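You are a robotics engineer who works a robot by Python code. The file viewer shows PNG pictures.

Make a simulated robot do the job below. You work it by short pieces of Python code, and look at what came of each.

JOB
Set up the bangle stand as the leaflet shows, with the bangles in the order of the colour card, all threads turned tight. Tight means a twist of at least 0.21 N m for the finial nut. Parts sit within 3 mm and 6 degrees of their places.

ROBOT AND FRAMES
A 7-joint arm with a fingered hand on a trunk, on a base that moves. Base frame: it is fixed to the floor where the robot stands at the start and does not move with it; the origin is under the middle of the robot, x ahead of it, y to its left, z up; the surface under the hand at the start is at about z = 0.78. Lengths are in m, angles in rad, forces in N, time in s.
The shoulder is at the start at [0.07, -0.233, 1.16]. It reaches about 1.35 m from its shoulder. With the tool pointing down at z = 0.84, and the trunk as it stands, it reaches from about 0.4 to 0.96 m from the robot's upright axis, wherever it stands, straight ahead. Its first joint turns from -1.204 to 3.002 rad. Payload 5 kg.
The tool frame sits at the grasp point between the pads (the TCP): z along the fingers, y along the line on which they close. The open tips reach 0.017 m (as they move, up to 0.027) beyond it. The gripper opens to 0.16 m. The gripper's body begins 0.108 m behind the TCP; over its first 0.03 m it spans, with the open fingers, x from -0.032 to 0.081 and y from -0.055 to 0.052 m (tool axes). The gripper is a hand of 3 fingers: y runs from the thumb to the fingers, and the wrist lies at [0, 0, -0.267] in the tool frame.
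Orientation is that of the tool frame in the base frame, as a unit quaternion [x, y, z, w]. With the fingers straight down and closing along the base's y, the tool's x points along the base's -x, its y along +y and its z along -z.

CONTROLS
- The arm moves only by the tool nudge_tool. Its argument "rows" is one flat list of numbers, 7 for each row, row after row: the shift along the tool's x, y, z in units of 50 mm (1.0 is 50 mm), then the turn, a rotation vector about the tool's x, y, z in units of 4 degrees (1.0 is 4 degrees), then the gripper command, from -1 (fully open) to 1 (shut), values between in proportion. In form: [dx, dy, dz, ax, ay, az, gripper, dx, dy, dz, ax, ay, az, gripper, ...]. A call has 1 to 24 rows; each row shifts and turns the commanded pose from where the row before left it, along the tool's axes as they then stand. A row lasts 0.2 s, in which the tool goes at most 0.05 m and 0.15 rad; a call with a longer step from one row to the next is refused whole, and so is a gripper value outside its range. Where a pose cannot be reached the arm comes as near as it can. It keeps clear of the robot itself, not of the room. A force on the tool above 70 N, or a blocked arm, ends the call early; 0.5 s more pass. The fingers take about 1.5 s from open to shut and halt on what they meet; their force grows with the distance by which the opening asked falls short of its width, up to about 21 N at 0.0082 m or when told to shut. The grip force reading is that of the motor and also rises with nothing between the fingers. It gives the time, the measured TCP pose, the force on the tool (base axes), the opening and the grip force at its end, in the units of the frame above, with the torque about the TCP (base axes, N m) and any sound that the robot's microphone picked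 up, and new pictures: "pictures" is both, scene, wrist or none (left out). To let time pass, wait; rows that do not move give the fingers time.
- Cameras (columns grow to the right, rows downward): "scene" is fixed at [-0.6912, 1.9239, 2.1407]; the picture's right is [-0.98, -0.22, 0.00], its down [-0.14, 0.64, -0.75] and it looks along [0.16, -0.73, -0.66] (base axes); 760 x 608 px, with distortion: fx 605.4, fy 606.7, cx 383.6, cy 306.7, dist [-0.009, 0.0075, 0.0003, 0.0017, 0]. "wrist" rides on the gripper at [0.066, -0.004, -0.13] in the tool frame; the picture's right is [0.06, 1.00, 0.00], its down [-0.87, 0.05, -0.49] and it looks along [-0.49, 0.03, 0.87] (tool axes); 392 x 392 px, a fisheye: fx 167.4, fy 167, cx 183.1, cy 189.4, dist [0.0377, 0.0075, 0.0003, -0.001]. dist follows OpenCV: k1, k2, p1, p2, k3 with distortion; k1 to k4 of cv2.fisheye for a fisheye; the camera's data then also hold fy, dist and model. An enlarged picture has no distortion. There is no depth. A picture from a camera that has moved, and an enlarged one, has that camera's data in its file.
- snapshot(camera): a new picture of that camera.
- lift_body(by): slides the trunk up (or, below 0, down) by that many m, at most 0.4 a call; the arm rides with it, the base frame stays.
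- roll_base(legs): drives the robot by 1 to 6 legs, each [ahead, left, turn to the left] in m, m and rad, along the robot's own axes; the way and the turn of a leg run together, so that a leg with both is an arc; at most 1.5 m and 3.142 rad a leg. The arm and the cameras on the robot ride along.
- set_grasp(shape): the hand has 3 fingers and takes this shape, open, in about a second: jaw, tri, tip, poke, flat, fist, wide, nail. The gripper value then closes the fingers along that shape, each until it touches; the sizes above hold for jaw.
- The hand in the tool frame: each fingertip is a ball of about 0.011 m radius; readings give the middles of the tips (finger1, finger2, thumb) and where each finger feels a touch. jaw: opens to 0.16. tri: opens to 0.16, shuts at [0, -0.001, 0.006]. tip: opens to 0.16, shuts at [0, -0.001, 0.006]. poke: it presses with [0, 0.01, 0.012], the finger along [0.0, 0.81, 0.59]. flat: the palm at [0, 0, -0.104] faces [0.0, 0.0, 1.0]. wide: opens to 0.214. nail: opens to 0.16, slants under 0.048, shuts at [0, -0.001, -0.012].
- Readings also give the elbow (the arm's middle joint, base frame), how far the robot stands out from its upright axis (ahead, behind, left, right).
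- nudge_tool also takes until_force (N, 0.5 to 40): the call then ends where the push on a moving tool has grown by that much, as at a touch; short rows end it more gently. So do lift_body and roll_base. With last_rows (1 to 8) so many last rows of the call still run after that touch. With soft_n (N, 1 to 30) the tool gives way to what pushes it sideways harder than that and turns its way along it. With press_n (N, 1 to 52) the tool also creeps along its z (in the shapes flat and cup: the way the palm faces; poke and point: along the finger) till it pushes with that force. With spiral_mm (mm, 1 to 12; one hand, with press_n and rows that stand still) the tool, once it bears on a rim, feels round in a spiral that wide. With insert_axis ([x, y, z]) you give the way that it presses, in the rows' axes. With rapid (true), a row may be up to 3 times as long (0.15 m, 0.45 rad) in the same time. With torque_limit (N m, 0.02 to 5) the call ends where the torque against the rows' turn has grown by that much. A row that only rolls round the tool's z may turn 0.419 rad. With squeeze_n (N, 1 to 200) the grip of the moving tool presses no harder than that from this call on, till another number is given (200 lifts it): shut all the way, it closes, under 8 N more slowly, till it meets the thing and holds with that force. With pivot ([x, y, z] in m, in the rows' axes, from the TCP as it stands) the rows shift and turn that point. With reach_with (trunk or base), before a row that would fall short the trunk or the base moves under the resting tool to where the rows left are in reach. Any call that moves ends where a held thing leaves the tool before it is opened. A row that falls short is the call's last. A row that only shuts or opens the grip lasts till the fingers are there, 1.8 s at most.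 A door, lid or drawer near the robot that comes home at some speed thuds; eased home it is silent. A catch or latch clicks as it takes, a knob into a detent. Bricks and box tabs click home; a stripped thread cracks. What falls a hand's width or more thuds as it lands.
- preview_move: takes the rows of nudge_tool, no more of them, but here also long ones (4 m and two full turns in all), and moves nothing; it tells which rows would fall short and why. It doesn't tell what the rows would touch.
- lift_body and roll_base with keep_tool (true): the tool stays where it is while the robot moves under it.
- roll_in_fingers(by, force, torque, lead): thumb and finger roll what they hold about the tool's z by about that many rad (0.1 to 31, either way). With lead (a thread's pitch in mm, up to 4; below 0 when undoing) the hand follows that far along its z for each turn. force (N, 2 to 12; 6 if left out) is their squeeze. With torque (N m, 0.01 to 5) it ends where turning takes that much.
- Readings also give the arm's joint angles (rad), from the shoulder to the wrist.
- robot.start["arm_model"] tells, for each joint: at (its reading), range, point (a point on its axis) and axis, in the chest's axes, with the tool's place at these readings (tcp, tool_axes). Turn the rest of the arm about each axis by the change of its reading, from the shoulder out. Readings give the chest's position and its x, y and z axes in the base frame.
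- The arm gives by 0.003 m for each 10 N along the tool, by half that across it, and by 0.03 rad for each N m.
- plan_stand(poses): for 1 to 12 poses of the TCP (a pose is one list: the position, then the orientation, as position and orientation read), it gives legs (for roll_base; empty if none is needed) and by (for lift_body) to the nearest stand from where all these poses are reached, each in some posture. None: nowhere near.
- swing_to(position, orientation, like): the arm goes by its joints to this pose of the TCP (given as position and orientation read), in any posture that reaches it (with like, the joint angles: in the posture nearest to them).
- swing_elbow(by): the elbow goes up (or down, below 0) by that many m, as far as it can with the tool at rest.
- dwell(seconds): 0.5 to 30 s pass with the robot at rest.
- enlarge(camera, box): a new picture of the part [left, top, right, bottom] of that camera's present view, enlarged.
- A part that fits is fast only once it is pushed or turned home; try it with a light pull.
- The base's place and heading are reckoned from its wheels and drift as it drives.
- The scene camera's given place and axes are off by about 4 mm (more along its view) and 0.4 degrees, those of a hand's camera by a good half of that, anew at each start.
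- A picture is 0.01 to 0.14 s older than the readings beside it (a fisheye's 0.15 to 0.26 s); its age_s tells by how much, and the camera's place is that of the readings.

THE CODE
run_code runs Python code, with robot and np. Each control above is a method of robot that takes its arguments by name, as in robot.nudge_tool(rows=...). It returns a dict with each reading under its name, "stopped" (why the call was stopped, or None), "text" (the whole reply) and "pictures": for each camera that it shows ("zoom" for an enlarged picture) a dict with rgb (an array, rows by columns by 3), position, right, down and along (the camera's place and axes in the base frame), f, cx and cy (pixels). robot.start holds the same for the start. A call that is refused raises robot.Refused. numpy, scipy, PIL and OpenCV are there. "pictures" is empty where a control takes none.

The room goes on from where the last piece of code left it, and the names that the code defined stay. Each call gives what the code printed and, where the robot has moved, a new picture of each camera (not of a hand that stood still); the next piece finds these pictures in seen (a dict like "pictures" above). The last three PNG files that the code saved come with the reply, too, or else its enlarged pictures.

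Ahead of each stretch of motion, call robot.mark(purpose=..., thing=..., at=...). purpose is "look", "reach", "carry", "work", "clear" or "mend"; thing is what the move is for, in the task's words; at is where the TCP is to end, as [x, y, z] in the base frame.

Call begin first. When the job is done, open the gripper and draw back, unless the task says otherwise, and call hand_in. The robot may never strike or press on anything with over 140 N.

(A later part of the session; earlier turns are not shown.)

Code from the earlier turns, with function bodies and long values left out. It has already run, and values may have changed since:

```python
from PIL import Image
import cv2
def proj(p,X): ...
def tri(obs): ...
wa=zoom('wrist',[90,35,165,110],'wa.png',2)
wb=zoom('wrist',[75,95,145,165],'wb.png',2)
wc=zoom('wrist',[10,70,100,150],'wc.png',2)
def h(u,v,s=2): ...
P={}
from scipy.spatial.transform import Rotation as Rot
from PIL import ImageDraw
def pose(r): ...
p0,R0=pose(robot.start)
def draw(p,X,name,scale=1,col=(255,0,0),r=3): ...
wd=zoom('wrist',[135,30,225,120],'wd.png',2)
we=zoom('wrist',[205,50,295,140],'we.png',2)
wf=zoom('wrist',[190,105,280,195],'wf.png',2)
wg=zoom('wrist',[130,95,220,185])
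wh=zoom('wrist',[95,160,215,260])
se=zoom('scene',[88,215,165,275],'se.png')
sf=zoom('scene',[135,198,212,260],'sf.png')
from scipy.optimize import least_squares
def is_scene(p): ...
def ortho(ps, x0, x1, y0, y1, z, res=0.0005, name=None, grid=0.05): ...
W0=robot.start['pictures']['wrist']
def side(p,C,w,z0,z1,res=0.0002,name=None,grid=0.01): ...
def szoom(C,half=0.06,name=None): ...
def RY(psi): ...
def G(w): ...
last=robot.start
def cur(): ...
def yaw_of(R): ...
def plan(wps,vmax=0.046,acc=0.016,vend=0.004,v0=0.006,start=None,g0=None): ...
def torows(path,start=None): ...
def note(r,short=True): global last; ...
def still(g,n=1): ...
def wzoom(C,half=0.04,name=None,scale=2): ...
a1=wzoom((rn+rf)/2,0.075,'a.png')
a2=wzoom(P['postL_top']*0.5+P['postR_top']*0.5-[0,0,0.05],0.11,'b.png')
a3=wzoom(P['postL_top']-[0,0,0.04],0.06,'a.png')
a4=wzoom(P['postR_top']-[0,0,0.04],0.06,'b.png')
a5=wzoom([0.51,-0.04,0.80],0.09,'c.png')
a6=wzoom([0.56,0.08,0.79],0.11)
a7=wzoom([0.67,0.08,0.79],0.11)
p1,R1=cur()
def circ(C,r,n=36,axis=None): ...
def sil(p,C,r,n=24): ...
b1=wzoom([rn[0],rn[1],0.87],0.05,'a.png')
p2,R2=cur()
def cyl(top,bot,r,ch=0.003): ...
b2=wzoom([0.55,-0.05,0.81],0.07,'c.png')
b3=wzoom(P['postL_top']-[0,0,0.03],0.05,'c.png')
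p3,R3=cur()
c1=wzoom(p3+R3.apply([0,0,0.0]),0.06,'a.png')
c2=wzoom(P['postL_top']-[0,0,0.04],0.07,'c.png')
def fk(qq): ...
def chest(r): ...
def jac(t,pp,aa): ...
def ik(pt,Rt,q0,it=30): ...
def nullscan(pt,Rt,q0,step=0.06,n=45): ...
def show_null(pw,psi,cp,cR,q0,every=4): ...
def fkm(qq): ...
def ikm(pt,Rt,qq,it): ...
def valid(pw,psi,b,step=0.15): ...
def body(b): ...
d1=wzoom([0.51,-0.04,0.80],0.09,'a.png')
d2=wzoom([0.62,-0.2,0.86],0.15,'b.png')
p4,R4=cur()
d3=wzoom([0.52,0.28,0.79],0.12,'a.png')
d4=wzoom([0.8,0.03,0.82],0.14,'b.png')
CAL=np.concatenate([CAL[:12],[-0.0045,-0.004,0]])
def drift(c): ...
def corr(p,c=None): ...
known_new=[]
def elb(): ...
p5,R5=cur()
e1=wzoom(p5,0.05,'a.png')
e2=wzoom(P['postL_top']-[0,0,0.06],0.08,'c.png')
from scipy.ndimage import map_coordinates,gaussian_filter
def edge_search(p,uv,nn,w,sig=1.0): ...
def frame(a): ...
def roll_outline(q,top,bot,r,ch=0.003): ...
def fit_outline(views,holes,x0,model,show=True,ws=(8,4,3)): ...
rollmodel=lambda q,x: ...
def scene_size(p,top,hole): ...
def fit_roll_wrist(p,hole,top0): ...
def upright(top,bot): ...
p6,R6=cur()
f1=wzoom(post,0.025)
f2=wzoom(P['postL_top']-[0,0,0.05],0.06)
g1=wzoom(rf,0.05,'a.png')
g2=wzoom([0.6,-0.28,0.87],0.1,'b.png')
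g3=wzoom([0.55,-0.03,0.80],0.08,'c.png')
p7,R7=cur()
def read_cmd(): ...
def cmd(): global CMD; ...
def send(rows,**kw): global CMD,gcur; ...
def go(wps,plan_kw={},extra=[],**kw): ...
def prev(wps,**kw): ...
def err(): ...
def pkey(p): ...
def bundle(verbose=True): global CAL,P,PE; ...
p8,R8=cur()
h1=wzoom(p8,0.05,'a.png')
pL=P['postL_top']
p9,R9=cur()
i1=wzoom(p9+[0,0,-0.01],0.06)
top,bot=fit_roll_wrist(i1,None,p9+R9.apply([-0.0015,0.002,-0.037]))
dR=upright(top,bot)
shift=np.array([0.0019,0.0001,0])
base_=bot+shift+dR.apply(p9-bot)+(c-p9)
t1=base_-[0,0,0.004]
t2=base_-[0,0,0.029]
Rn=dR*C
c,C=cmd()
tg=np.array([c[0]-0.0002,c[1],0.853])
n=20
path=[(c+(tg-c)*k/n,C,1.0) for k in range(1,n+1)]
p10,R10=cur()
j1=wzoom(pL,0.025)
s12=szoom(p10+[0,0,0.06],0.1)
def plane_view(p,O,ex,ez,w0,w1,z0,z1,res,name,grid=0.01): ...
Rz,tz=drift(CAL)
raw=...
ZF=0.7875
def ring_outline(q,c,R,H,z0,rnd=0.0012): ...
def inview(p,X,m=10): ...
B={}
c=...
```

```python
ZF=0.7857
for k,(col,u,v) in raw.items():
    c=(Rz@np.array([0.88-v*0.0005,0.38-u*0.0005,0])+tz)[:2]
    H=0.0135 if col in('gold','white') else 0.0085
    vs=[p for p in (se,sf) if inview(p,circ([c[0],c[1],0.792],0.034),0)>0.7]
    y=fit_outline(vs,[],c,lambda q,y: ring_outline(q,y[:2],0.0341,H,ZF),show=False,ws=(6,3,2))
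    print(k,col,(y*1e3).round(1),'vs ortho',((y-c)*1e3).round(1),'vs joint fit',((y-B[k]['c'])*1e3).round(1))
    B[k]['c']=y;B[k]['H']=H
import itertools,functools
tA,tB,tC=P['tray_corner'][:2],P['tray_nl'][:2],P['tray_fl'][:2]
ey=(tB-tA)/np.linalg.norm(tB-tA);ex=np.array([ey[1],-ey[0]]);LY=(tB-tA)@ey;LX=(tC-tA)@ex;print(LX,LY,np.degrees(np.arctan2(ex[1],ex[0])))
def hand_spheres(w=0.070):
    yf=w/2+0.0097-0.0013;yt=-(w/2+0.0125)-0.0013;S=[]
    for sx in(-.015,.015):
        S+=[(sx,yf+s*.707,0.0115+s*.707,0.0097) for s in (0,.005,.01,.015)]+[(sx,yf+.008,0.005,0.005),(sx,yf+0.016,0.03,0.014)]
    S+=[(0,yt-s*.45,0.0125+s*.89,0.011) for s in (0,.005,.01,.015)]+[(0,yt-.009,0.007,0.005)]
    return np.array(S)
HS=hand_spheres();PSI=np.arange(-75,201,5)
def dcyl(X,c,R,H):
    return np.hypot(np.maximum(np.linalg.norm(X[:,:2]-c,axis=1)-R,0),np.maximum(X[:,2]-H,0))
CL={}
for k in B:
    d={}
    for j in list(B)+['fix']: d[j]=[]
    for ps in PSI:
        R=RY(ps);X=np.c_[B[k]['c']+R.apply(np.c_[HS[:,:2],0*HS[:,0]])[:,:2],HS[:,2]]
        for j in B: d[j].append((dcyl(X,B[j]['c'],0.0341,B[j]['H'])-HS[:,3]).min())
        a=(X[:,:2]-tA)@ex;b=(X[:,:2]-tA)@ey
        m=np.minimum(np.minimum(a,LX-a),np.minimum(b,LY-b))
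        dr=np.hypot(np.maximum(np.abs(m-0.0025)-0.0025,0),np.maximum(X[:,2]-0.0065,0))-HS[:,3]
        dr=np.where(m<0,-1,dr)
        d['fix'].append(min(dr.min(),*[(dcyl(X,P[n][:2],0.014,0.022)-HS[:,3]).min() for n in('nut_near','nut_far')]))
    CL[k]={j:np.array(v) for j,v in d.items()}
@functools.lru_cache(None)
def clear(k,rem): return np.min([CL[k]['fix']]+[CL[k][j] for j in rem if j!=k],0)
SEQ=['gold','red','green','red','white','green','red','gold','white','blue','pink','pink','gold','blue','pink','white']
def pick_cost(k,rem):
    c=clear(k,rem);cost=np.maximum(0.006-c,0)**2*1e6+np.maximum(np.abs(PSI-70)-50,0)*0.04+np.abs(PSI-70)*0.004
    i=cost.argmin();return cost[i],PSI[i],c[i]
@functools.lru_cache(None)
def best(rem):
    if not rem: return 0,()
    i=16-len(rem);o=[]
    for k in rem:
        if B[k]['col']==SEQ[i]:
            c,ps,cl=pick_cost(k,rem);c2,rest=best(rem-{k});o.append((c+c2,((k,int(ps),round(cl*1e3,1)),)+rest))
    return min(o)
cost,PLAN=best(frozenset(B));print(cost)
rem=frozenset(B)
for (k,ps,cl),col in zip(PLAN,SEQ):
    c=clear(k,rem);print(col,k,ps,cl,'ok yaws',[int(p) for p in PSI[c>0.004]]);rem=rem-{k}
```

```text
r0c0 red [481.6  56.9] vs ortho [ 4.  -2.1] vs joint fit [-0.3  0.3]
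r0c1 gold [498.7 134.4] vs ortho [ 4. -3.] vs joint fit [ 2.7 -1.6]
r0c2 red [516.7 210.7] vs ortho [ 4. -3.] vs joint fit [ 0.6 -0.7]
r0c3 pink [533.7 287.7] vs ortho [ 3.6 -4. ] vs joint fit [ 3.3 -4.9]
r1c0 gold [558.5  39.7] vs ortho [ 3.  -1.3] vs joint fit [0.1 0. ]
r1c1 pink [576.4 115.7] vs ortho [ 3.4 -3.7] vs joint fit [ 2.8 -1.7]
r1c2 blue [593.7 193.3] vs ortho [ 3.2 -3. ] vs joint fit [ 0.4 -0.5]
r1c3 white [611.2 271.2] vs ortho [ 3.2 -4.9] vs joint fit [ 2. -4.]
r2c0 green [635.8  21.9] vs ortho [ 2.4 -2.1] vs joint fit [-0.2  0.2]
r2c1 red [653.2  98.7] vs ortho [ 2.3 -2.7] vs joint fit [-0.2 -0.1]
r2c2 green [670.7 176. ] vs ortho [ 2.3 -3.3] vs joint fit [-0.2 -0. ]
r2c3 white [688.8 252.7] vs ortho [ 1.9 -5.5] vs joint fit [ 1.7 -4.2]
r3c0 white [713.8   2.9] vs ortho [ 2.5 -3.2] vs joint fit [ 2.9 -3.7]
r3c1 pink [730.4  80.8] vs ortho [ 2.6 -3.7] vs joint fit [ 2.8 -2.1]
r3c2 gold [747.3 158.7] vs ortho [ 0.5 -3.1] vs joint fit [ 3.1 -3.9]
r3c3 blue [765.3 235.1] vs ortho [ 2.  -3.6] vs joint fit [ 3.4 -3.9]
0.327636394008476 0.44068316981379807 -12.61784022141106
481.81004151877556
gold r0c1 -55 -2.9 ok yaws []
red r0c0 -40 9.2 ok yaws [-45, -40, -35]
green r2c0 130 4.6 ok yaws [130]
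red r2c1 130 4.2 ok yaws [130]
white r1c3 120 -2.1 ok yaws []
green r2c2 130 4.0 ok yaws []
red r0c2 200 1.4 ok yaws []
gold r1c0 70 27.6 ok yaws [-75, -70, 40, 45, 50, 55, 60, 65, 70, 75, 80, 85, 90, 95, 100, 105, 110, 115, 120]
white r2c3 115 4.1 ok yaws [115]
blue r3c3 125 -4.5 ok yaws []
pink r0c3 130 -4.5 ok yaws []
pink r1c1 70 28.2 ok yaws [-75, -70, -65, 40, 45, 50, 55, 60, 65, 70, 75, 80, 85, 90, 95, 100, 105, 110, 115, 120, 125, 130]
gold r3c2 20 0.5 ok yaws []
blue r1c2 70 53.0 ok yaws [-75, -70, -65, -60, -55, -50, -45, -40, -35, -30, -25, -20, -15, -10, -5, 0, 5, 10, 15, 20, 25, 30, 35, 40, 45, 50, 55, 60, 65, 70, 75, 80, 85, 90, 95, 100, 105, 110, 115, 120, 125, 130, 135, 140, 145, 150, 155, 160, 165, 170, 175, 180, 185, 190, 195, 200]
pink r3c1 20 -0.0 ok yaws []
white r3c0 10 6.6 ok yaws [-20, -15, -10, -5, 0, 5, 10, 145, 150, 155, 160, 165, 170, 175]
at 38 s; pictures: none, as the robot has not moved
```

```python
WOPEN=0.070
def hand_spheres(w=WOPEN,dz=0):
    yf=w/2+0.0097;yt=-(w/2+0.0125);S=[]
    for sx in(-.015,.015):
        S+=[(sx,yf+s*.6,0.012+s*.8,0.0097) for s in (0,.005,.01,.015)]+[(sx,yf+.004,0.0048,0.0038),(sx,yf+0.016,0.03,0.014)]
    S+=[(0,yt-s*.4,0.0133+s*.91,0.011) for s in (0,.005,.01,.015)]+[(0,yt-.006,0.005,0.004)]
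    S=np.array(S);S[:,2]+=dz;return S
PSI=np.arange(-150,216,5);OFF=[(0,oy) for oy in(-0.0045,-0.003,-0.0013,0.0005,0.002)]
def dcyl(X,c,R,H,rr=0.001):
    return np.hypot(np.maximum(np.linalg.norm(X[:,:2]-c,axis=1)-R+rr,0),np.maximum(X[:,2]-H+rr,0))-rr
def build_CL():
    global CL,OWN
    CL={};OWN={}
    for k in B:
        HS=hand_spheres(dz=0.001 if B[k]['H']>0.01 else 0)
        d={j:[] for j in list(B)+['fix']}
        for ps in PSI:
            R=RY(ps)
            for o in OFF:
                X=np.c_[B[k]['c']+R.apply(np.c_[HS[:,:2]+o,0*HS[:,0]])[:,:2],HS[:,2]]
                for j in B: d[j].append((dcyl(X,B[j]['c'],0.0341,B[j]['H'])-HS[:,3]).min())
                a=(X[:,:2]-tA)@ex;b=(X[:,:2]-tA)@ey
                m=np.minimum(np.minimum(a,LX-a),np.minimum(b,LY-b))
                dr=np.hypot(np.maximum(np.abs(m-0.0025)-0.0025,0),np.maximum(X[:,2]-0.0065,0))-HS[:,3]
                dr=np.where(m<0,-1,dr)
                d['fix'].append(min(dr.min(),*[(dcyl(X,P[n][:2],0.014,0.022)-HS[:,3]).min() for n in('nut_near','nut_far')]))
        CL[k]={j:np.array(v).reshape(len(PSI),len(OFF)) for j,v in d.items()}
build_CL()
@functools.lru_cache(None)
def clear(k,rem): return np.min([CL[k]['fix']]+[CL[k][j] for j in rem],0)
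def pick_cost(k,rem):
    c=clear(k,rem);cost=np.maximum(0.005-c,0)**2*1e6+(np.maximum(np.abs(PSI-70)-55,0)*0.04+np.abs(PSI-70)*0.004)[:,None]
    i,j=np.unravel_index(cost.argmin(),cost.shape);return cost[i,j],PSI[i],OFF[j][1],c[i,j]
@functools.lru_cache(None)
def best(rem):
    if not rem: return 0,()
    i=16-len(rem);o=[]
    for k in rem:
        if B[k]['col']==SEQ[i]:
            c,ps,oy,cl=pick_cost(k,rem);c2,rest=best(rem-{k});o.append((c+c2,((k,int(ps),oy,round(cl*1e3,1)),)+rest))
    return min(o)
cost,PLAN=best(frozenset(B));print(cost)
rem=frozenset(B)
for (k,ps,oy,cl),col in zip(PLAN,SEQ):
    c=clear(k,rem).max(1);print(col,k,ps,oy,cl,'ok yaws',[int(p) for p in PSI[c>0.003]][:30]);rem=rem-{k}
for k in('r1c0','r0c1','r3c2'): 
    c=clear(k,frozenset(B)).max(1);print(k,[(int(p),round(float(v)*1e3,1)) for p,v in zip(PSI,c) if v>-0.001])
```

```text
178.18969661965008
gold r0c1 -60 0.0005 -0.2 ok yaws []
red r0c0 -35 0.0005 3.1 ok yaws [-50, -45, -40, -35]
green r2c0 130 0.0005 3.1 ok yaws [130, 205]
red r2c1 130 0.0005 3.1 ok yaws [130, 200, 205]
white r3c0 135 0.0005 1.8 ok yaws []
green r2c2 130 0.0005 3.1 ok yaws [130, 205]
red r0c2 205 0.0005 3.1 ok yaws [205]
gold r1c0 70 -0.0013 2.1 ok yaws []
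white r2c3 125 0.0005 1.2 ok yaws []
blue r1c2 70 0.0005 3.1 ok yaws [-140, -135, -130, -125, -120, -115, -110, -105, -100, -95, -90, -85, -80, -75, -70, -65, 40, 45, 50, 55, 60, 65, 70, 75, 80, 85, 90, 95, 100, 105]
pink r1c1 70 0.0005 3.1 ok yaws [-150, -145, -140, -135, -130, -125, -120, -115, -110, -105, -100, -95, -90, -85, -80, -75, -70, -65, -60, -55, -50, -45, -40, -35, -30, -25, -20, -15, -10, -5]
pink r3c1 135 0.0005 1.9 ok yaws []
gold r3c2 135 0.0005 2.0 ok yaws []
blue r3c3 130 0.002 -0.4 ok yaws []
pink r0c3 210 0.0005 0.7 ok yaws []
white r1c3 70 -0.0013 2.1 ok yaws []
r1c0 [(-150, 1.8), (-145, -0.4), (-60, 0.1), (-55, -0.9), (30, -0.7), (35, -0.7), (120, -0.6), (125, 1.7), (130, -0.8), (200, 1.5), (205, 2.1), (210, 1.8), (215, -0.4)]
r0c1 [(-150, -0.2), (-145, -0.8), (-60, -0.2), (-55, -0.9), (210, -0.2), (215, -0.8)]
r3c2 []
at 38 s; pictures: none, as the robot has not moved
```

```python
DPS=np.abs(PSI[:,None]-PSI[None,:]);TR=np.maximum(DPS-60,0)*0.08+DPS*0.01
@functools.lru_cache(None)
def val(rem):
    # cost to go for each previous yaw
    if not rem: return np.zeros(len(PSI)),None
    i=16-len(rem);bst=np.full(len(PSI),1e9);arg=[None]*len(PSI)
    for k in rem:
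        if B[k]['col']!=SEQ[i]: continue
        c=clear(k,rem);cc=np.maximum(0.003-c,0)**2*1e6*1.5;j=cc.argmin(1);cc=cc.min(1)+np.maximum(np.abs(PSI-60)-130,0)*0.1+val(rem-{k})[0]
        T=TR+cc[None,:];m=T.argmin(1)
        for a in range(len(PSI)):
            if T[a,m[a]]<bst[a]: bst[a]=T[a,m[a]];arg[a]=(k,m[a],OFF[j[m[a]]][1],c[m[a]].max())
    return bst,arg
def rollout(rem,ps,first=None):
    a=int(np.abs(PSI-ps).argmin());out=[]
    print('cost',val(rem)[0][a])
    while rem:
        k,a,oy,cl=val(rem)[1][a];out.append((k,int(PSI[a]),oy));print('  ',B[k]['col'],k,PSI[a],oy,round(cl*1e3,1));rem=rem-{k}
    return out
PLAN=rollout(frozenset(B),-50)
PLAN2=rollout(frozenset(B)-{'r1c0'},125)
bb=(last['robot x, y, heading'][0],last['robot x, y, heading'][1],np.degrees(last['robot x, y, heading'][2]),0)
def j7(pw,psi):
    cp,cR=chest(last);q0=np.array(last['joint angles']);q0[6]+=np.radians(yaw_of(cur()[1])-psi)
    return ikm(cR.inv().apply(np.array(pw)-cp),(cR.inv()*RY(psi)).as_matrix(),q0,50)[0].round(2)
for k,ps,oy in PLAN: print(k,ps,j7([*B[k]['c'],0.81],ps))
print(j7([0.61,-0.226,0.83],205),j7([0.57,-0.34,0.83],205))
```

```text
cost 72.27883971193013
   gold r0c1 -60 0.0005 -0.2
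   red r0c0 15 -0.0013 2.3
   green r2c0 130 0.0005 3.1
   red r2c1 130 0.0005 3.1
   white r3c0 135 0.0005 1.8
   green r2c2 130 0.0005 3.1
   red r0c2 135 -0.003 1.3
   gold r1c0 125 -0.0013 2.1
   white r2c3 125 0.0005 1.2
   blue r1c2 115 0.0005 3.1
   pink r3c1 135 0.0005 1.9
   pink r0c3 210 0.0005 0.7
   gold r3c2 135 0.0005 2.0
   blue r3c3 130 0.002 -0.4
   pink r1c1 115 0.0005 3.1
   white r1c3 115 -0.0013 2.1
cost 83.6357095993962
   red r0c0 210 0.0005 3.0
   green r2c0 200 0.0005 2.8
   red r2c1 135 0.0005 2.9
   white r3c0 135 0.0005 1.8
   green r2c2 130 0.0005 3.1
   red r0c2 215 -0.003 -1.2
   gold r0c1 185 -0.0013 2.1
   white r2c3 125 0.0005 1.2
   blue r1c2 115 0.0005 3.1
   pink r3c1 135 0.0005 1.9
   pink r0c3 210 0.0005 0.7
   gold r3c2 135 0.0005 2.0
   blue r3c3 130 0.002 -0.4
   pink r1c1 115 0.0005 3.1
   white r1c3 115 -0.0013 2.1
r0c1 -60 [ 1.92  0.4  -2.01  1.97 -1.18  0.18  2.18]
r0c0 15 [ 1.94  0.53 -2.06  1.99 -1.18  0.18  0.76]
r2c0 130 [ 1.89  0.36 -2.08  1.55 -1.18  0.3  -1.49]
r2c1 130 [ 1.88  0.26 -2.05  1.54 -1.19  0.31 -1.41]
r3c0 135 [ 1.86  0.25 -2.12  1.29 -1.19  0.4  -1.72]
r2c2 130 [ 1.86  0.15 -2.01  1.49 -1.2   0.31 -1.33]
r0c2 135 [ 1.9   0.28 -1.96  1.93 -1.18  0.19 -1.13]
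r1c0 125 [ 1.92  0.45 -2.07  1.78 -1.18  0.23 -1.28]
r2c3 125 [ 1.85  0.04 -1.99  1.42 -1.21  0.33 -1.19]
r1c2 115 [ 1.88  0.23 -1.98  1.72 -1.19  0.25 -0.92]
r3c1 135 [ 1.85  0.16 -2.09  1.27 -1.2   0.4  -1.64]
r0c3 210 [ 1.88  0.15 -1.93  1.87 -1.19  0.2  -2.36]
r3c2 135 [ 1.83  0.05 -2.06  1.22 -1.21  0.4  -1.58]
r3c3 130 [ 1.82 -0.06 -2.05  1.14 -1.22  0.43 -1.45]
r1c1 115 [ 1.9   0.34 -2.02  1.76 -1.18  0.24 -1.01]
r1c3 115 [ 1.86  0.1  -1.95  1.66 -1.2   0.26 -0.86]
[ 1.94  0.55 -2.23  1.35 -1.18  0.4  -3.2 ] [ 1.96  0.63 -2.31  1.25 -1.18  0.45 -3.38]
at 38 s; pictures: none, as the robot has not moved
```

```python
k,ps,oy=PLAN[0];Rg=RY(ps)
c,C=cmd()
robot.mark(purpose='clear',thing='roll on the left post',at=[float(c[0]),float(c[1]),0.96])
send(still(G(WOPEN)))
tg=np.array([*B[k]['c'],0.8045])+Rg.apply([0,oy,0])
robot.mark(purpose='reach',thing='gold bangle',at=[float(v) for v in tg])
r=go([dict(p=[c[0],c[1],0.975],R=RY(-50),r=0.04),dict(p=[tg[0]+0.01,tg[1]-0.03,0.93],R=Rg,r=0.08),dict(p=[tg[0],tg[1],0.84])]);elb();print(err())
k1=wzoom([*B[k]['c'],0.79],0.07,'a.png')
s13=szoom([*B[k]['c'],0.81],0.08,'b.png')
```

```text
t39.1 p [ 0.6093 -0.2271  0.8582] yaw -50.1 tilt [0.97 0.18] F [0.4, 0.0, 0.3] T [-0.01, -0.02, -0.01] open 0.07 gf 0.1 stop None
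    mean force: [-0.9, -0.05, 0.43] | joints allow a turn about the tool's z of: [1.745, -4.363] | stops so far: 1
t42.5 p [0.4998 0.1341 0.8395] yaw -60.0 tilt [-0.06 -0.1 ] F [-0.3, 1.1, 0.6] T [0.0, 0.0, 0.0] open 0.0706 gf 0.1 stop None
    joints allow a turn about the tool's z of: [0.873, -5.236] | stops so far: 1
   elbow [0.2475, -0.177, 1.3547] wall 0.332 j [1.986, 0.398, -2.021, 1.99, -1.168, 0.232, 2.203] trunk [-0.549, 0.391]
(array([ 0.00069735, -0.00056329, -0.0005    ]), array([-0.09924135,  0.05729702, -0.00145556]))
at 43 s; pictures: scene, wrist, a.png, b.png
```

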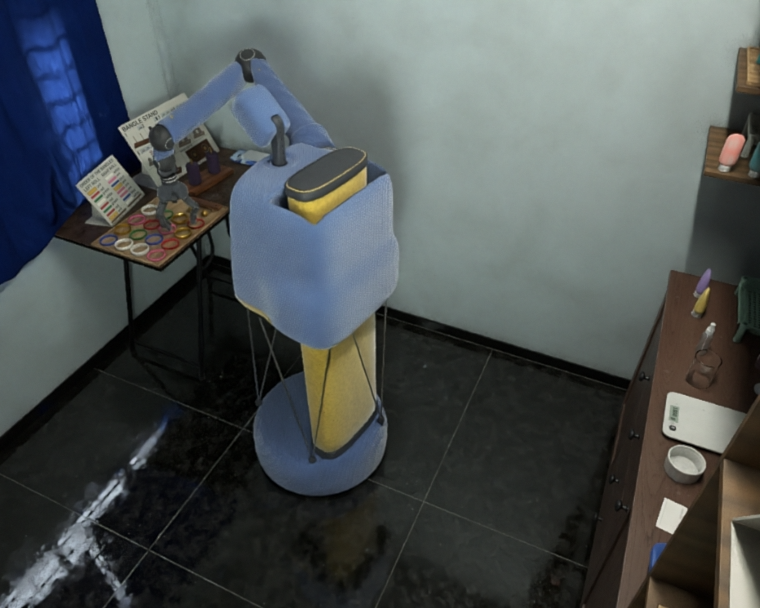

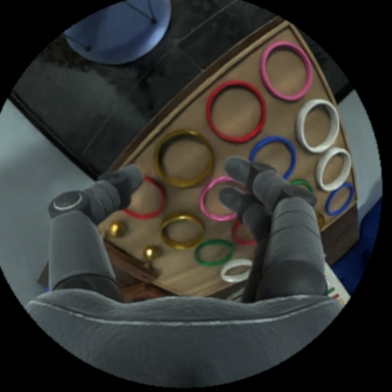

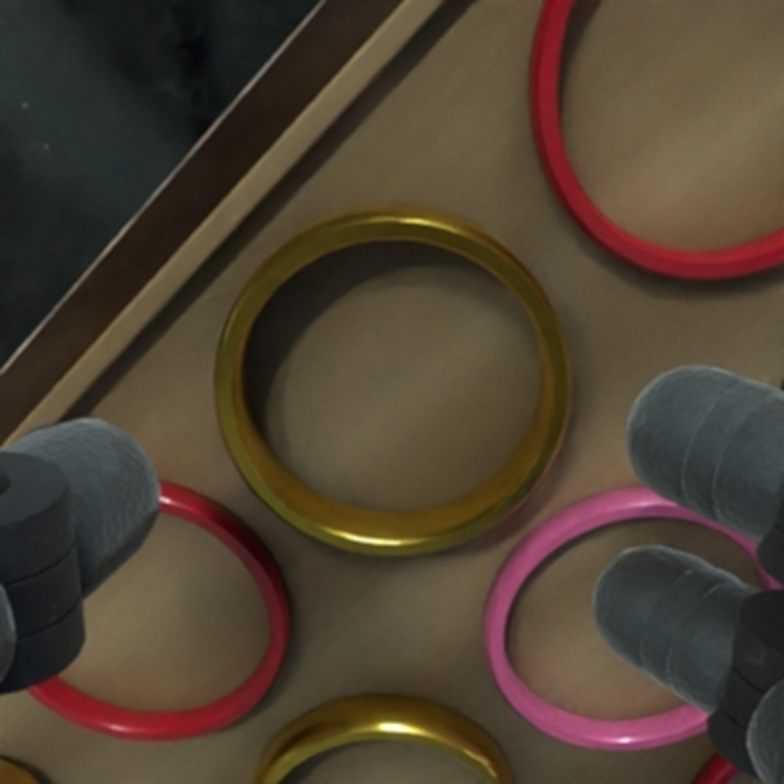

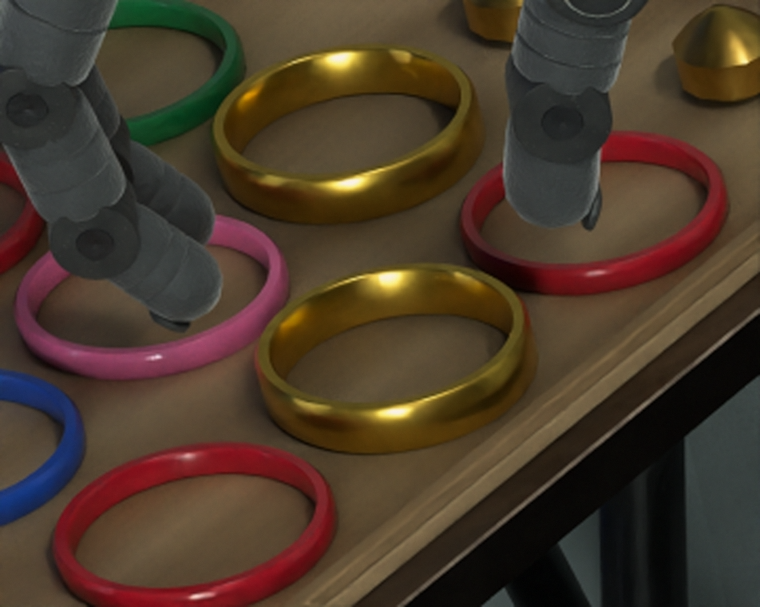

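```python
from scipy.spatial import ConvexHull
def chroma(p):
    if 'chr' not in p:
        im=gaussian_filter(p['rgb'].astype(float),(1,1,0))+4;L=np.log(im);m=L.mean(2,keepdims=True)
        p['chr']=np.concatenate([L-m,0.12*m],2)
    return p['chr']
TT=np.linspace(0,2*np.pi,120,endpoint=False)
PROF=np.array([(0,1.6),(.1,.6),(.3,.1),(.5,0),(.7,.1),(.9,.6),(1,1.6)])
def ring_edges(q,c,tilt,Ro,Ri,H,rnd=0.001):
    # c: centre of the underside. Returns outline points (outer, inner) and their normals in the picture
    a=np.array([tilt[0],tilt[1],1.]);a/=np.linalg.norm(a);u,v=frame(a);E=u*np.cos(TT)[:,None]+v*np.sin(TT)[:,None]
    out=[]
    for rad,sg in (([(z*H,Ro-b*rnd) for z,b in PROF],1),([(0.0005,Ri),(H-0.0005,Ri)],-1)):
        UV=np.stack([proj(q,c+a*z+E*r) for z,r in rad])
        T=np.roll(UV,-1,1)-np.roll(UV,1,1);N=np.stack([T[...,1],-T[...,0]],-1);N/=np.linalg.norm(N,axis=2,keepdims=True)
        N*=np.sign(((UV-UV.mean(1,keepdims=True))*N).sum());n=N.mean(0);n/=np.linalg.norm(n,axis=1,keepdims=True)
        i=(sg*(UV*n).sum(2)).argmax(0);out.append((UV[i,np.arange(len(TT))],n))
    return np.vstack([o[0] for o in out]),np.vstack([o[1] for o in out])
def fit_ring(views,x0,unpack,ws=(5,3,2),names=None,prior=None):
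    x=np.array(x0,float);qs=[corr(p) for p in views]
    for w in ws:
        data=[]
        for p,q in zip(views,qs):
            uv,nn=ring_edges(q,*unpack(x));pxmm=q['f']/np.linalg.norm(unpack(x)[0]-q['position'])/1e3;ww=max(w*pxmm*0.5,1.5)
            im=chroma(p);s=np.arange(-ww,ww+.01,0.25);U=uv[:,None,:]+s[None,:,None]*nn[:,None,:]
            V=np.stack([map_coordinates(im[...,c],[U[...,1],U[...,0]],order=1,mode='nearest') for c in range(4)],-1)
            g=np.linalg.norm(np.gradient(V,axis=1),axis=2)*4;i=g.argmax(1);H_,W_=im.shape[:2]
            ok=(i>0)&(i<len(s)-1)&(g.max(1)>0.02)&(uv[:,0]>ww)&(uv[:,0]<W_-ww)&(uv[:,1]>ww)&(uv[:,1]<H_-ww)
            data.append((q,uv+s[i,None]*nn,ok,pxmm))
        def res(x):
            r=[]
            for q,e,ok,pxmm in data:
                uv,nn=ring_edges(q,*unpack(x));r.append((((e-uv)*nn).sum(1)/pxmm)[ok])
            if prior: r.append(prior(x))
            return np.concatenate(r)
        s_=least_squares(res,x,loss='cauchy',f_scale=0.25,x_scale=1e-3,max_nfev=20);x=s_.x
    qual=(np.abs(s_.fun)<0.4).sum()/(240*len(views))
    if names:
        for (q,e,ok,_),nm in zip(data,names):
            sc_=2 if q['rgb'].shape[1]<500 else 1
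            im=Image.fromarray((255*(q['rgb']/255.)**.75).astype(np.uint8));im=im.resize((im.width*sc_,im.height*sc_),Image.BICUBIC);d=ImageDraw.Draw(im)
            for u,v in (ring_edges(q,*unpack(x))[0]+.5)*sc_-.5: d.ellipse([u-1,v-1,u+1,v+1],fill=(0,255,255))
            im.save(nm+'.png')
    return x,round(float(qual),2)
for kk,nm in (('r0c1','ab'),('r0c0',None),('r0c2',None),('r1c1',None)):
    x,ql=fit_ring([k1,s13],[*B[kk]['c'],ZF,0.0341,0.0295,B[kk]['H']],lambda x:(x[:3],(0,0),x[3],x[4],x[5]),names=nm)
    print(kk,(x*1e3).round(1),ql,((x[:2]-B[kk]['c'])*1e3).round(1))
```

```text
r0c1 [499.2 134.  786.2  34.5  29.7  13.8] 0.53 [ 0.5 -0.4]
r0c0 [481.3  57.6 786.3  33.8  29.8   8.3] 0.46 [-0.3  0.7]
r0c2 [515.3 212.8 787.5  33.9  29.7   8.1] 0.47 [-1.4  2.1]
r1c1 [575.5 117.2 786.5  34.   29.8   8.7] 0.43 [-1.   1.5]
at 43 s; pictures: a.png, b.png
```

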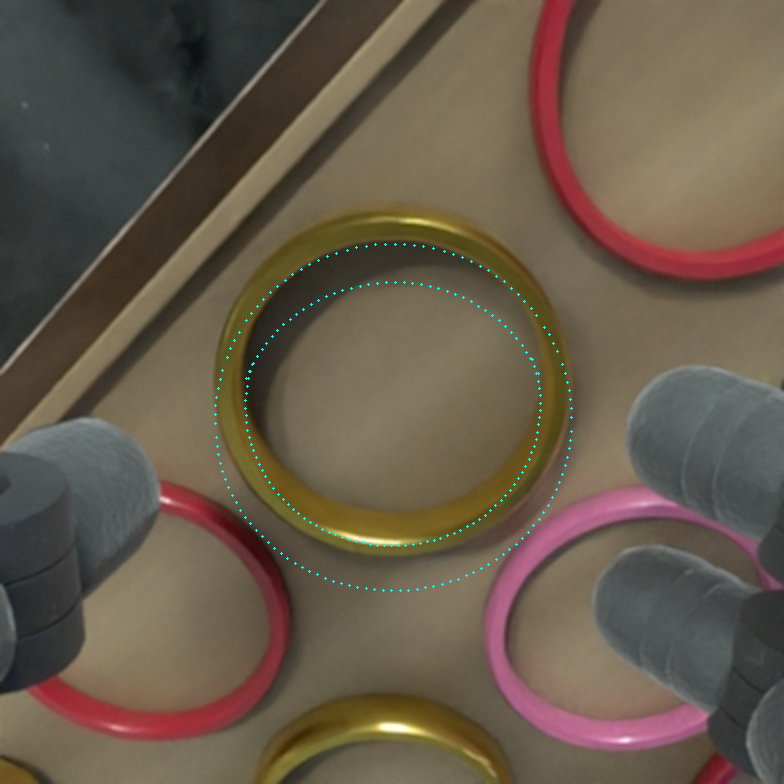

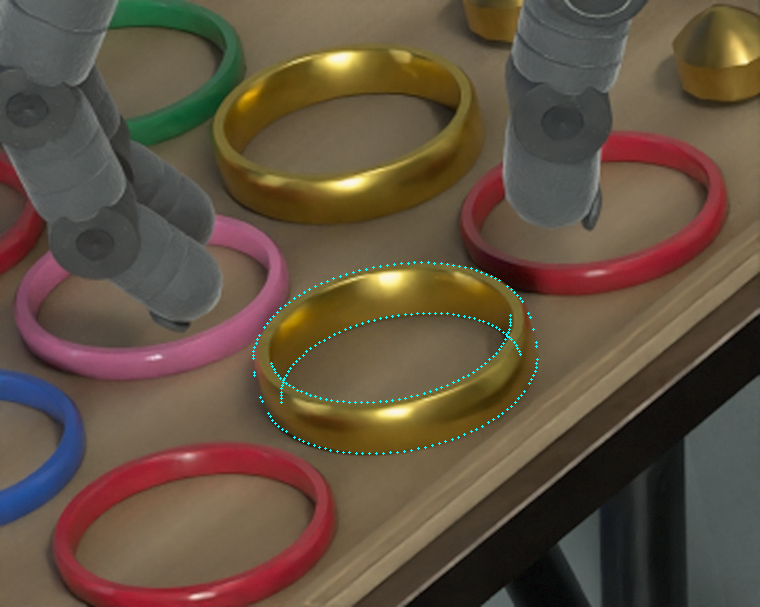

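```python
p11,R11=cur();tips=p11+R11.apply(np.array(last['fingertips']))
for kk,nm in (('r0c1','a'),('r0c0',None),('r0c2',None),('r1c1',None)):
    c0=np.array([*B[kk]['c'],ZF])+[-0.003,0.0055,0.002]
    x,ql=fit_ring([k1],c0,lambda x:(x[:3],(0,0),0.0341,0.0297,B[kk]['H']),names=nm,ws=(8,5,3,2))
    x2,ql2=fit_ring([k1,s13],x,lambda x:(x[:3],(0,0),0.0341,0.0297,B[kk]['H']),ws=(5,3,2))
    print(kk,(x*1e3).round(1),ql,((x[:2]-B[kk]['c'])*1e3).round(1),'both',(x2*1e3).round(1),ql2)
q=corr(s13);draw(q,np.vstack([sil(q,t,0.01) for t in tips]),'b.png',1,r=1)
q=corr(k1);draw(q,np.vstack([sil(q,t,0.01) for t in tips]+[[[*(tA+ey*s),0.792] for s in np.arange(0.1,0.35,0.01)]]),'c.png',2,r=1)
print(k1['position'],p11+R11.apply([0.066,-0.004,-0.13]),k1['age_s'])
```

```text
r0c1 [495.7 138.8 782.3] 0.7 [-2.9  4.4] both [495.7 138.7 781.9] 0.48
r0c0 [477.8  62.3 783. ] 0.42 [-3.8  5.4] both [477.5  63.1 784.2] 0.29
r0c2 [513.4 216.8 781.6] 0.34 [-3.2  6. ] both [513.7 216.7 780.2] 0.28
r1c1 [572.8 122.  782.8] 0.67 [-3.6  6.3] both [572.8 122.  782.9] 0.36
[0.4606 0.1907 0.9695] [0.46346728 0.18948372 0.96944067] 0.246
at 43 s; pictures: a.png, b.png, c.png
```

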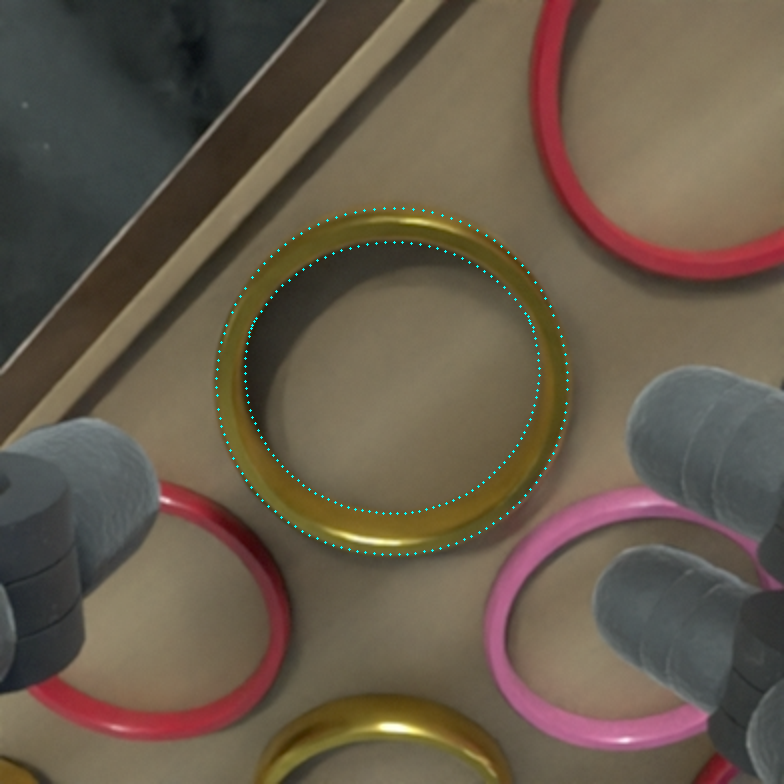

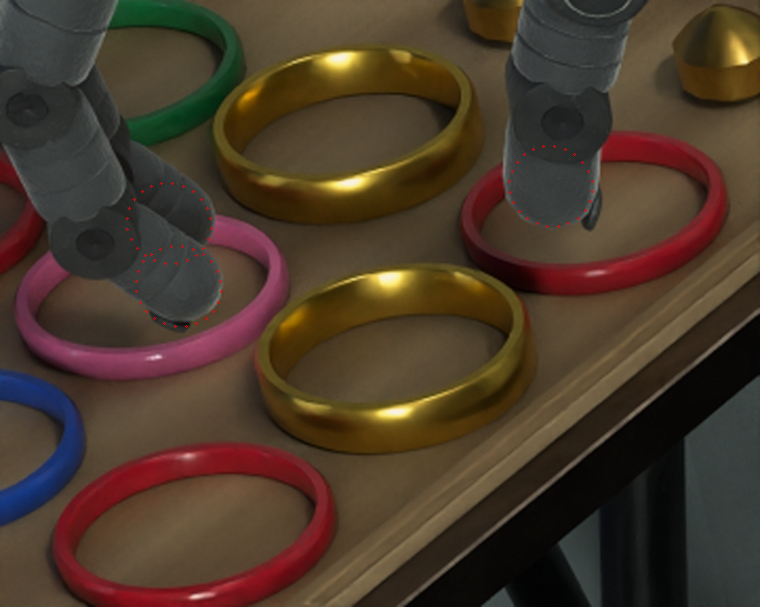

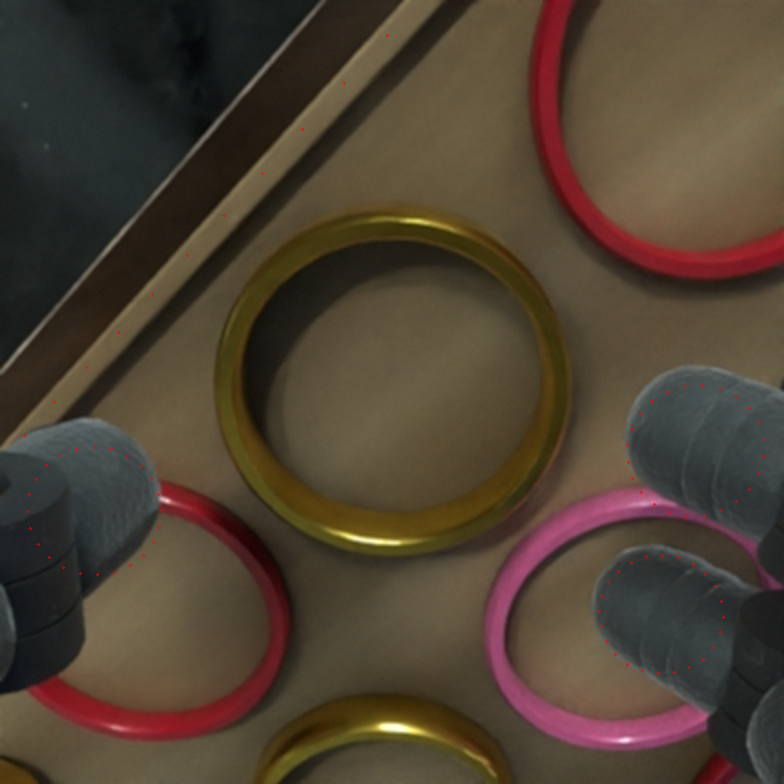

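```python
for nm,p,pp_,RR in [('W0',W0,p0,R0),('a1',a1,p1,R1),('b1',b1,p2,R2),('c1',c1,p3,R3),('d1',d1,p4,R4),('e1',e1,p5,R5),('f1',f1,p6,R6),('g1',g1,p7,R7),('h1',h1,p8,R8),('i1',i1,p9,R9),('j1',j1,p10,R10),('k1',k1,p11,R11)]:
    print(nm,(RR.inv().apply(p['position']-pp_)*1e3).round(1),RR.inv().apply(p['along']).round(4),RR.inv().apply(p['right']).round(4))
for i in range(3):
    r=robot.snapshot(camera='wrist');p=r['pictures']['wrist'];print(p['position'],p['along'],r.get('position'),r.get('orientation'))
print(seen['wrist']['position'],last['position'],last['orientation'],last['time'])
print(r['text'])
```

```text
W0 [  68.    -4.7 -130.8] [-0.4913  0.0305  0.8704] [ 6.030e-02  9.982e-01 -8.000e-04]
a1 [  66.7   -3.6 -131.1] [-0.4886  0.0293  0.872 ] [0.0639 0.998  0.0024]
b1 [  66.7   -4.1 -131. ] [-0.4932  0.0285  0.8694] [0.0613 0.9981 0.002 ]
c1 [  67.3   -4.1 -131.2] [-0.4911  0.0286  0.8706] [0.061  0.9982 0.0016]
d1 [  65.7   -4.3 -130.3] [-0.4924  0.033   0.8698] [ 0.0638  0.9979 -0.0017]
e1 [  65.8   -3.9 -130.3] [-0.4912  0.0324  0.8705] [ 0.0633  0.998  -0.0012]
f1 [  66.1   -5.5 -129.2] [-0.49    0.0274  0.8713] [0.0621 0.9981 0.0035]
g1 [  66.9   -3.8 -129.9] [-0.4912  0.032   0.8704] [ 0.0614  0.9981 -0.002 ]
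h1 [  64.7   -4.9 -128.8] [-0.4921  0.0315  0.8699] [ 0.061   0.9981 -0.0016]
i1 [  65.9   -4.3 -130.6] [-0.491   0.03    0.8706] [6.190e-02 9.981e-01 6.000e-04]
j1 [  68.5   -5.1 -129.4] [-0.4897  0.0316  0.8713] [ 6.310e-02  9.981e-01 -7.000e-04]
k1 [  68.5   -5.9 -130.1] [-0.4913  0.0288  0.8704] [0.0607 0.9982 0.0012]
[0.4606 0.1907 0.9695] [ 0.2697 -0.4126 -0.87  ] None None
[0.4606 0.1907 0.9695] [ 0.2697 -0.4126 -0.87  ] None None
[0.4606 0.1907 0.9695] [ 0.2697 -0.4126 -0.87  ] None None
[0.4606 0.1907 0.9695] [0.4998, 0.1341, 0.8395] [0.5, 0.866, -0.001, 0.0] 42.5
taken
at 43 s; pictures: none, as the robot has not moved
```

```python
SETS=[([W0,wa,wb,wc,wd,we,wf,wg,wh],p0,R0),([a1,a2,a3,a4,a5,a6,a7],p1,R1),([b1,b2,b3],p2,R2),([c1,c2],p3,R3),([d1,d2,d3,d4],p4,R4),([e1,e2],p5,R5),([f1,f2],p6,R6),([g1,g2,g3],p7,R7),([h1],p8,R8),([i1],p9,R9),([j1],p10,R10),([k1],p11,R11)]
def camR(p): return Rot.from_matrix(np.stack([p['right'],p['down'],p['along']],1))
MR=Rot.concatenate([RR.inv()*camR(s[0]) for s,pp_,RR in SETS]).mean();MP=np.array([0.0663,-0.0043,-0.130])
def tie(p,pt,Rt,c=None):
    if 'tcp' in p: return p
    R2_=camR(p)*MR.inv();p2_=np.array(p['position'])-R2_.apply(MP)
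    if c is None: R=Rot.concatenate([Rt,R2_]).mean();t=(pt+p2_)/2
    else: R=Rot.concatenate([Rt,R2_,c[1]]).mean([1,1,.3]);t=(pt+p2_+c[0])/3
    M=(R*MR).as_matrix();p['position']=t+R.apply(MP);p['right'],p['down'],p['along']=M.T;p['tcp']=(t,R)
    return p
for s,pp_,RR in SETS:
    for p in s: tie(p,pp_,RR,cmd() if p is k1 else None)
def intool(p,X): t,R=p['tcp'];return R.inv().apply(X-t)
for nm,p in (('b1',b1),('c1',c1),('e1',e1),('h1',h1),('i1',i1)):
    t,R=p['tcp'];q=corr(p)
    top,bot=fit_roll_wrist(p,None,q['position']+camR(q).apply(MR.inv().apply(np.array([-0.0005,0.002,-0.0375])-MP)))
    f=lambda X: MR.apply(camR(p).inv().apply(0*X))+MP+MR.apply(CAL[9:12])+(MR*Rot.from_rotvec(CAL[6:9])).apply(camR(q).inv().apply(X-q['position']))
    a,b=f(top),f(bot);print(nm,(a*1e3).round(1),(b*1e3).round(1),'at tips',((a+(b-a)*(0.0055-a[2])/(b[2]-a[2]))*1e3).round(1))
print('mount correction in tool',MR.apply(CAL[9:12])*1e3)
```

```text
b1 [  0.6  -0.8 -37.5] [ 0.3 -0.7 54.5] at tips [ 0.4 -0.7  5.5]
c1 [  0.7   1.9 -37.9] [-0.2  0.9 54.1] at tips [0.3 1.5 5.5]
e1 [  0.3   2.  -38. ] [-0.4  1.1 54. ] at tips [-0.1  1.6  5.5]
h1 [  0.2   2.5 -38.5] [-0.2  1.4 53.5] at tips [0.  2.  5.5]
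i1 [ -0.3   2.3 -38.4] [ 0.2  1.1 53.6] at tips [-0.1  1.8  5.5]
mount correction in tool [ 0.80716123 -0.25188089 -0.01050266]
at 43 s; pictures: none, as the robot has not moved
```

```python
CAMPRIOR=np.array([0.0006,-0.0002])
known_new[:]=[(s13,179,288,tips[0]),(s13,550,186,tips[2])]
bundle()
for kk,nm in (('r0c1','a'),('r0c0',None),('r0c2',None),('r1c1',None)):
    c0=np.array([*B[kk]['c'],ZF])+[-0.002,0.0045,0.0]
    x,ql=fit_ring([k1],c0,lambda x:(x[:3],(0,0),0.0342,0.0298,B[kk]['H']),ws=(8,5,3,2))
    x3,ql3=fit_ring([k1],x[:2],lambda x:(np.array([*x,ZF]),(0,0),0.0342,0.0298,B[kk]['H']),ws=(5,3,2))
    x2,ql2=fit_ring([s13],B[kk]['c'],lambda x:(np.array([*x,ZF]),(0,0),0.0342,0.0298,B[kk]['H']),ws=(5,3,2))
    print(kk,'wrist free z',(x*1e3).round(1),ql,'wrist at ZF',(x3*1e3).round(1),'scene at ZF',(x2*1e3).round(1),ql2)
t,R=k1['tcp'];tips=t+R.apply(np.array(last['fingertips']));print(t,last['fingertips'])
q=corr(k1);draw(q,np.vstack([sil(q,t_,0.01) for t_ in tips]+[[[*(P['tray_corner'][:2]+ey*s),0.792] for s in np.arange(0.1,0.35,0.01)]]),'c.png',2,r=1)
```

```text
barhole_near [ 0.4407 -0.0604  0.8103] [0.3, 0.5, 0.2, 0.3]
barhole_far [ 0.5574 -0.087   0.8101] [0.2, 0.4, 0.3, 0.2, 0.8, 0.3, 0.4]
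nut_near [ 0.4711 -0.009   0.8126] [0.6, 0.7]
nut_far [ 0.5395 -0.0256  0.8125] [0.4, 0.4]
rollnear [ 0.6286 -0.087   0.8796] [0.1, 0.1, 0.3]
rollfar [ 0.693  -0.1016  0.8796] [0.3, 0.2, 0.5, 0.1, 0.3, 0.3]
postL_top [ 0.6101 -0.2265  0.9204] [0.6, 0.1, 0.5, 0.1, 0.7, 0.4, 0.3]
postR_top [ 0.5702 -0.3397  0.9202] [1.1, 0.1, 1.0, 0.3, 0.4, 0.2]
postL_bot [ 0.6103 -0.2267  0.8035] [0.7, 0.3, 0.2, 1.3, 0.3, 1.2, 1.8]
postR_bot [ 0.5703 -0.3395  0.8033] [0.7, 0.3, 0.2, 0.5]
base_corner_nr [ 0.4984 -0.381   0.8026] [0.7, 0.4, 0.5]
base_corner_fr [ 0.5982 -0.4153  0.804 ] [0.3, 0.3]
tray_corner [ 0.4002 -0.0839  0.7924] [0.4, 0.5, 0.3]
speck [ 0.5579 -0.1773  0.7821] [0.4, 0.1, 0.9, 0.3, 0.8]
speck2 [ 0.5685 -0.15    0.7821] [0.3, 1.8, 0.4, 0.4]
tray_nl [0.4963 0.346  0.7917] [0.2, 0.8, 0.4]
tray_fl [0.8154 0.2725 0.7924] [0.1, 0.7, 0.8]
c1 [0.8822 0.0931 0.9127] [0.3, 0.4]
c2 [ 0.8808 -0.0314  0.9125] [0.2, 0.3]
c3 [0.8204 0.0945 0.8068] [0.1, 0.1]
c4 [ 0.8195 -0.0298  0.8068] [0.5, 0.2, 0.5, 0.8]
roll_held [ 0.6299 -0.0856  0.8791] [0.5, 0.6]
roll_held2 [0.4297 0.0848 1.039 ] [0.2, 0.2]
roll_held3 [ 0.5761 -0.337   1.0235] [0.1, 0.1]
known [ 0.1 -0.1  0.3] known [0.7 0.2 0.6] known [ 0.   0.6 -1.1] known [0.9 0.4 0.2] known [ 0.1 -0.1  0.2] known [-0.3 -0.  -0.3] 
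[0.372, 0.119, 1.133] [-0.09 -0.02 -0.08] [-0.3 -0.3  0. ]
[0.512, -0.307, 0.988] [ 0.02  0.07 -0.02] [-0.3  0.4 -0.4]
[0.516, -0.304, 1.117] [-0.02  0.    0.06] [ 0.4 -0.6  0.2]
[0.567, -0.071, 1.056] [ 0.03 -0.06  0.01] [ 0.3 -0.9 -0.6]
[0.57, -0.071, 0.972] [ 0.03 -0.   -0.01] [0.1 1.3 0.5]
[0.598, 0.073, 1.222] [ 0.08 -0.04  0.04] [0.3 0.3 0.5]
[0.651, -0.059, 1.049] [0.06 0.04 0.  ] [ 0.2  0.5 -0.2]
cal [0.39 0.37 0.26] [-0.8 -1.3  5.4] [-0.08  0.22  0.1 ] [-0.  -0.4 -0.2] drift [-6.3 -5.3] -0.36 55.7
r0c1 wrist free z [497.7 138.  781.7] 0.68 wrist at ZF [496.6 139.7] scene at ZF [499.5 133. ] 0.65
r0c0 wrist free z [480.5  59.8 780.1] 0.43 wrist at ZF [478.9  63.8] scene at ZF [481.8  56.8] 0.64
r0c2 wrist free z [515.3 216.2 781.4] 0.35 wrist at ZF [514.1 216.5] scene at ZF [516.6 210.7] 0.68
r1c1 wrist free z [575.  121.2 782.4] 0.66 wrist at ZF [573.5 123. ] scene at ZF [576.3 115.8] 0.7
[0.4986925  0.13461254 0.83968944] [[0.015, 0.0446, 0.0062], [-0.0145, 0.0452, 0.0059], [-0.0001, -0.0476, 0.0049]]
at 43 s; pictures: c.png
```

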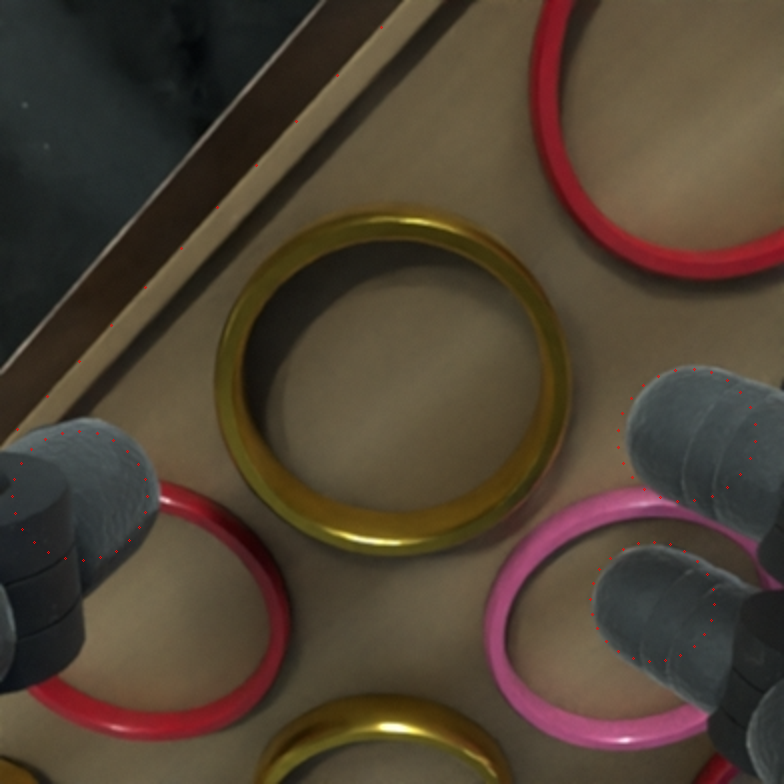

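```python
def wz(C,half=0.04,name=None,scale=2):
    p=wzoom(C,half,name,scale);return tie(p,*cur(),cmd())
k2=wz([*B['r0c1']['c'],0.79],0.07,'a.png')
print(k2['age_s'],np.abs(k2['rgb'].astype(int)-k1['rgb']).mean())
for kk,nm in (('r0c1','a'),('r0c0',None),('r0c2',None),('r1c1',None)):
    c0=np.array([*B[kk]['c'],ZF])+[-0.001,0.002,0.0]
    x,ql=fit_ring([k2],c0,lambda x:(x[:3],(0,0),0.0342,0.0298,B[kk]['H']),ws=(10,6,3,2),names=nm)
    print(kk,'wrist free z',(x*1e3).round(1),ql)
```

```text
0.246 5.391690094405109
r0c1 wrist free z [497.7 138.  781.8] 0.71
r0c0 wrist free z [480.5  59.8 780.1] 0.46
r0c2 wrist free z [516.2 212.6 790.7] 0.11
r1c1 wrist free z [576.7 117.8 790.2] 0.24
at 43 s; pictures: a.png
```

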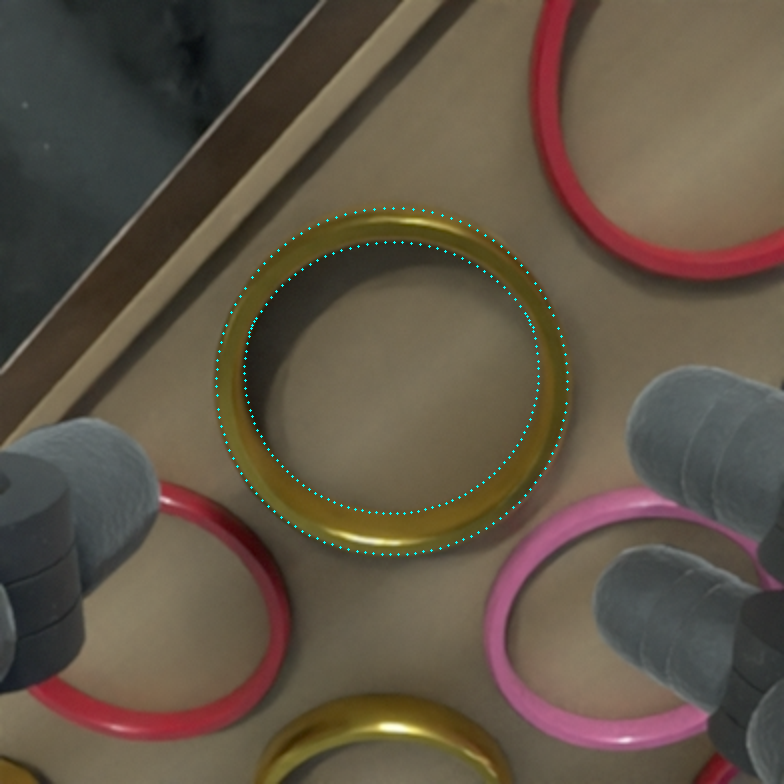

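```python
note(robot.dwell(seconds=0.5))
k3=wz([*B['r0c1']['c'],0.79],0.07,'a.png');s14=szoom([*B['r0c1']['c'],0.81],0.08,'b.png')
print(k3['age_s'],k3['tcp'][0])
for kk,nm in (('r0c1','a'),('r0c0',None),('r0c2',None),('r1c1',None)):
    c0=np.array([*B[kk]['c'],ZF])+[-0.001,0.002,0.0]
    x,ql=fit_ring([k3],c0,lambda x:(x[:3],(0,0),0.0342,0.0298,B[kk]['H']),ws=(10,6,3,2),names=nm)
    print(kk,'wrist free z',(x*1e3).round(1),ql)
```

```text
t43.0 p [0.4999 0.134  0.8397] yaw -60.0 tilt [-0.06 -0.1 ] F [-0.4, -0.3, -0.5] T [-0.01, -0.02, -0.02] open 0.0706 gf 0.1 stop None
    mean force: [-0.29, -0.12, 0.28] | stops so far: 1
0.224 [0.49877304 0.1345393  0.8398104 ]
r0c1 wrist free z [497.7 136.1 786. ] 0.74
r0c0 wrist free z [480.4  58.3 784.5] 0.44
r0c2 wrist free z [515.4 214.3 785. ] 0.36
r1c1 wrist free z [575.2 119.1 785.8] 0.69
at 43 s; pictures: scene, wrist, b.png, a.png
```

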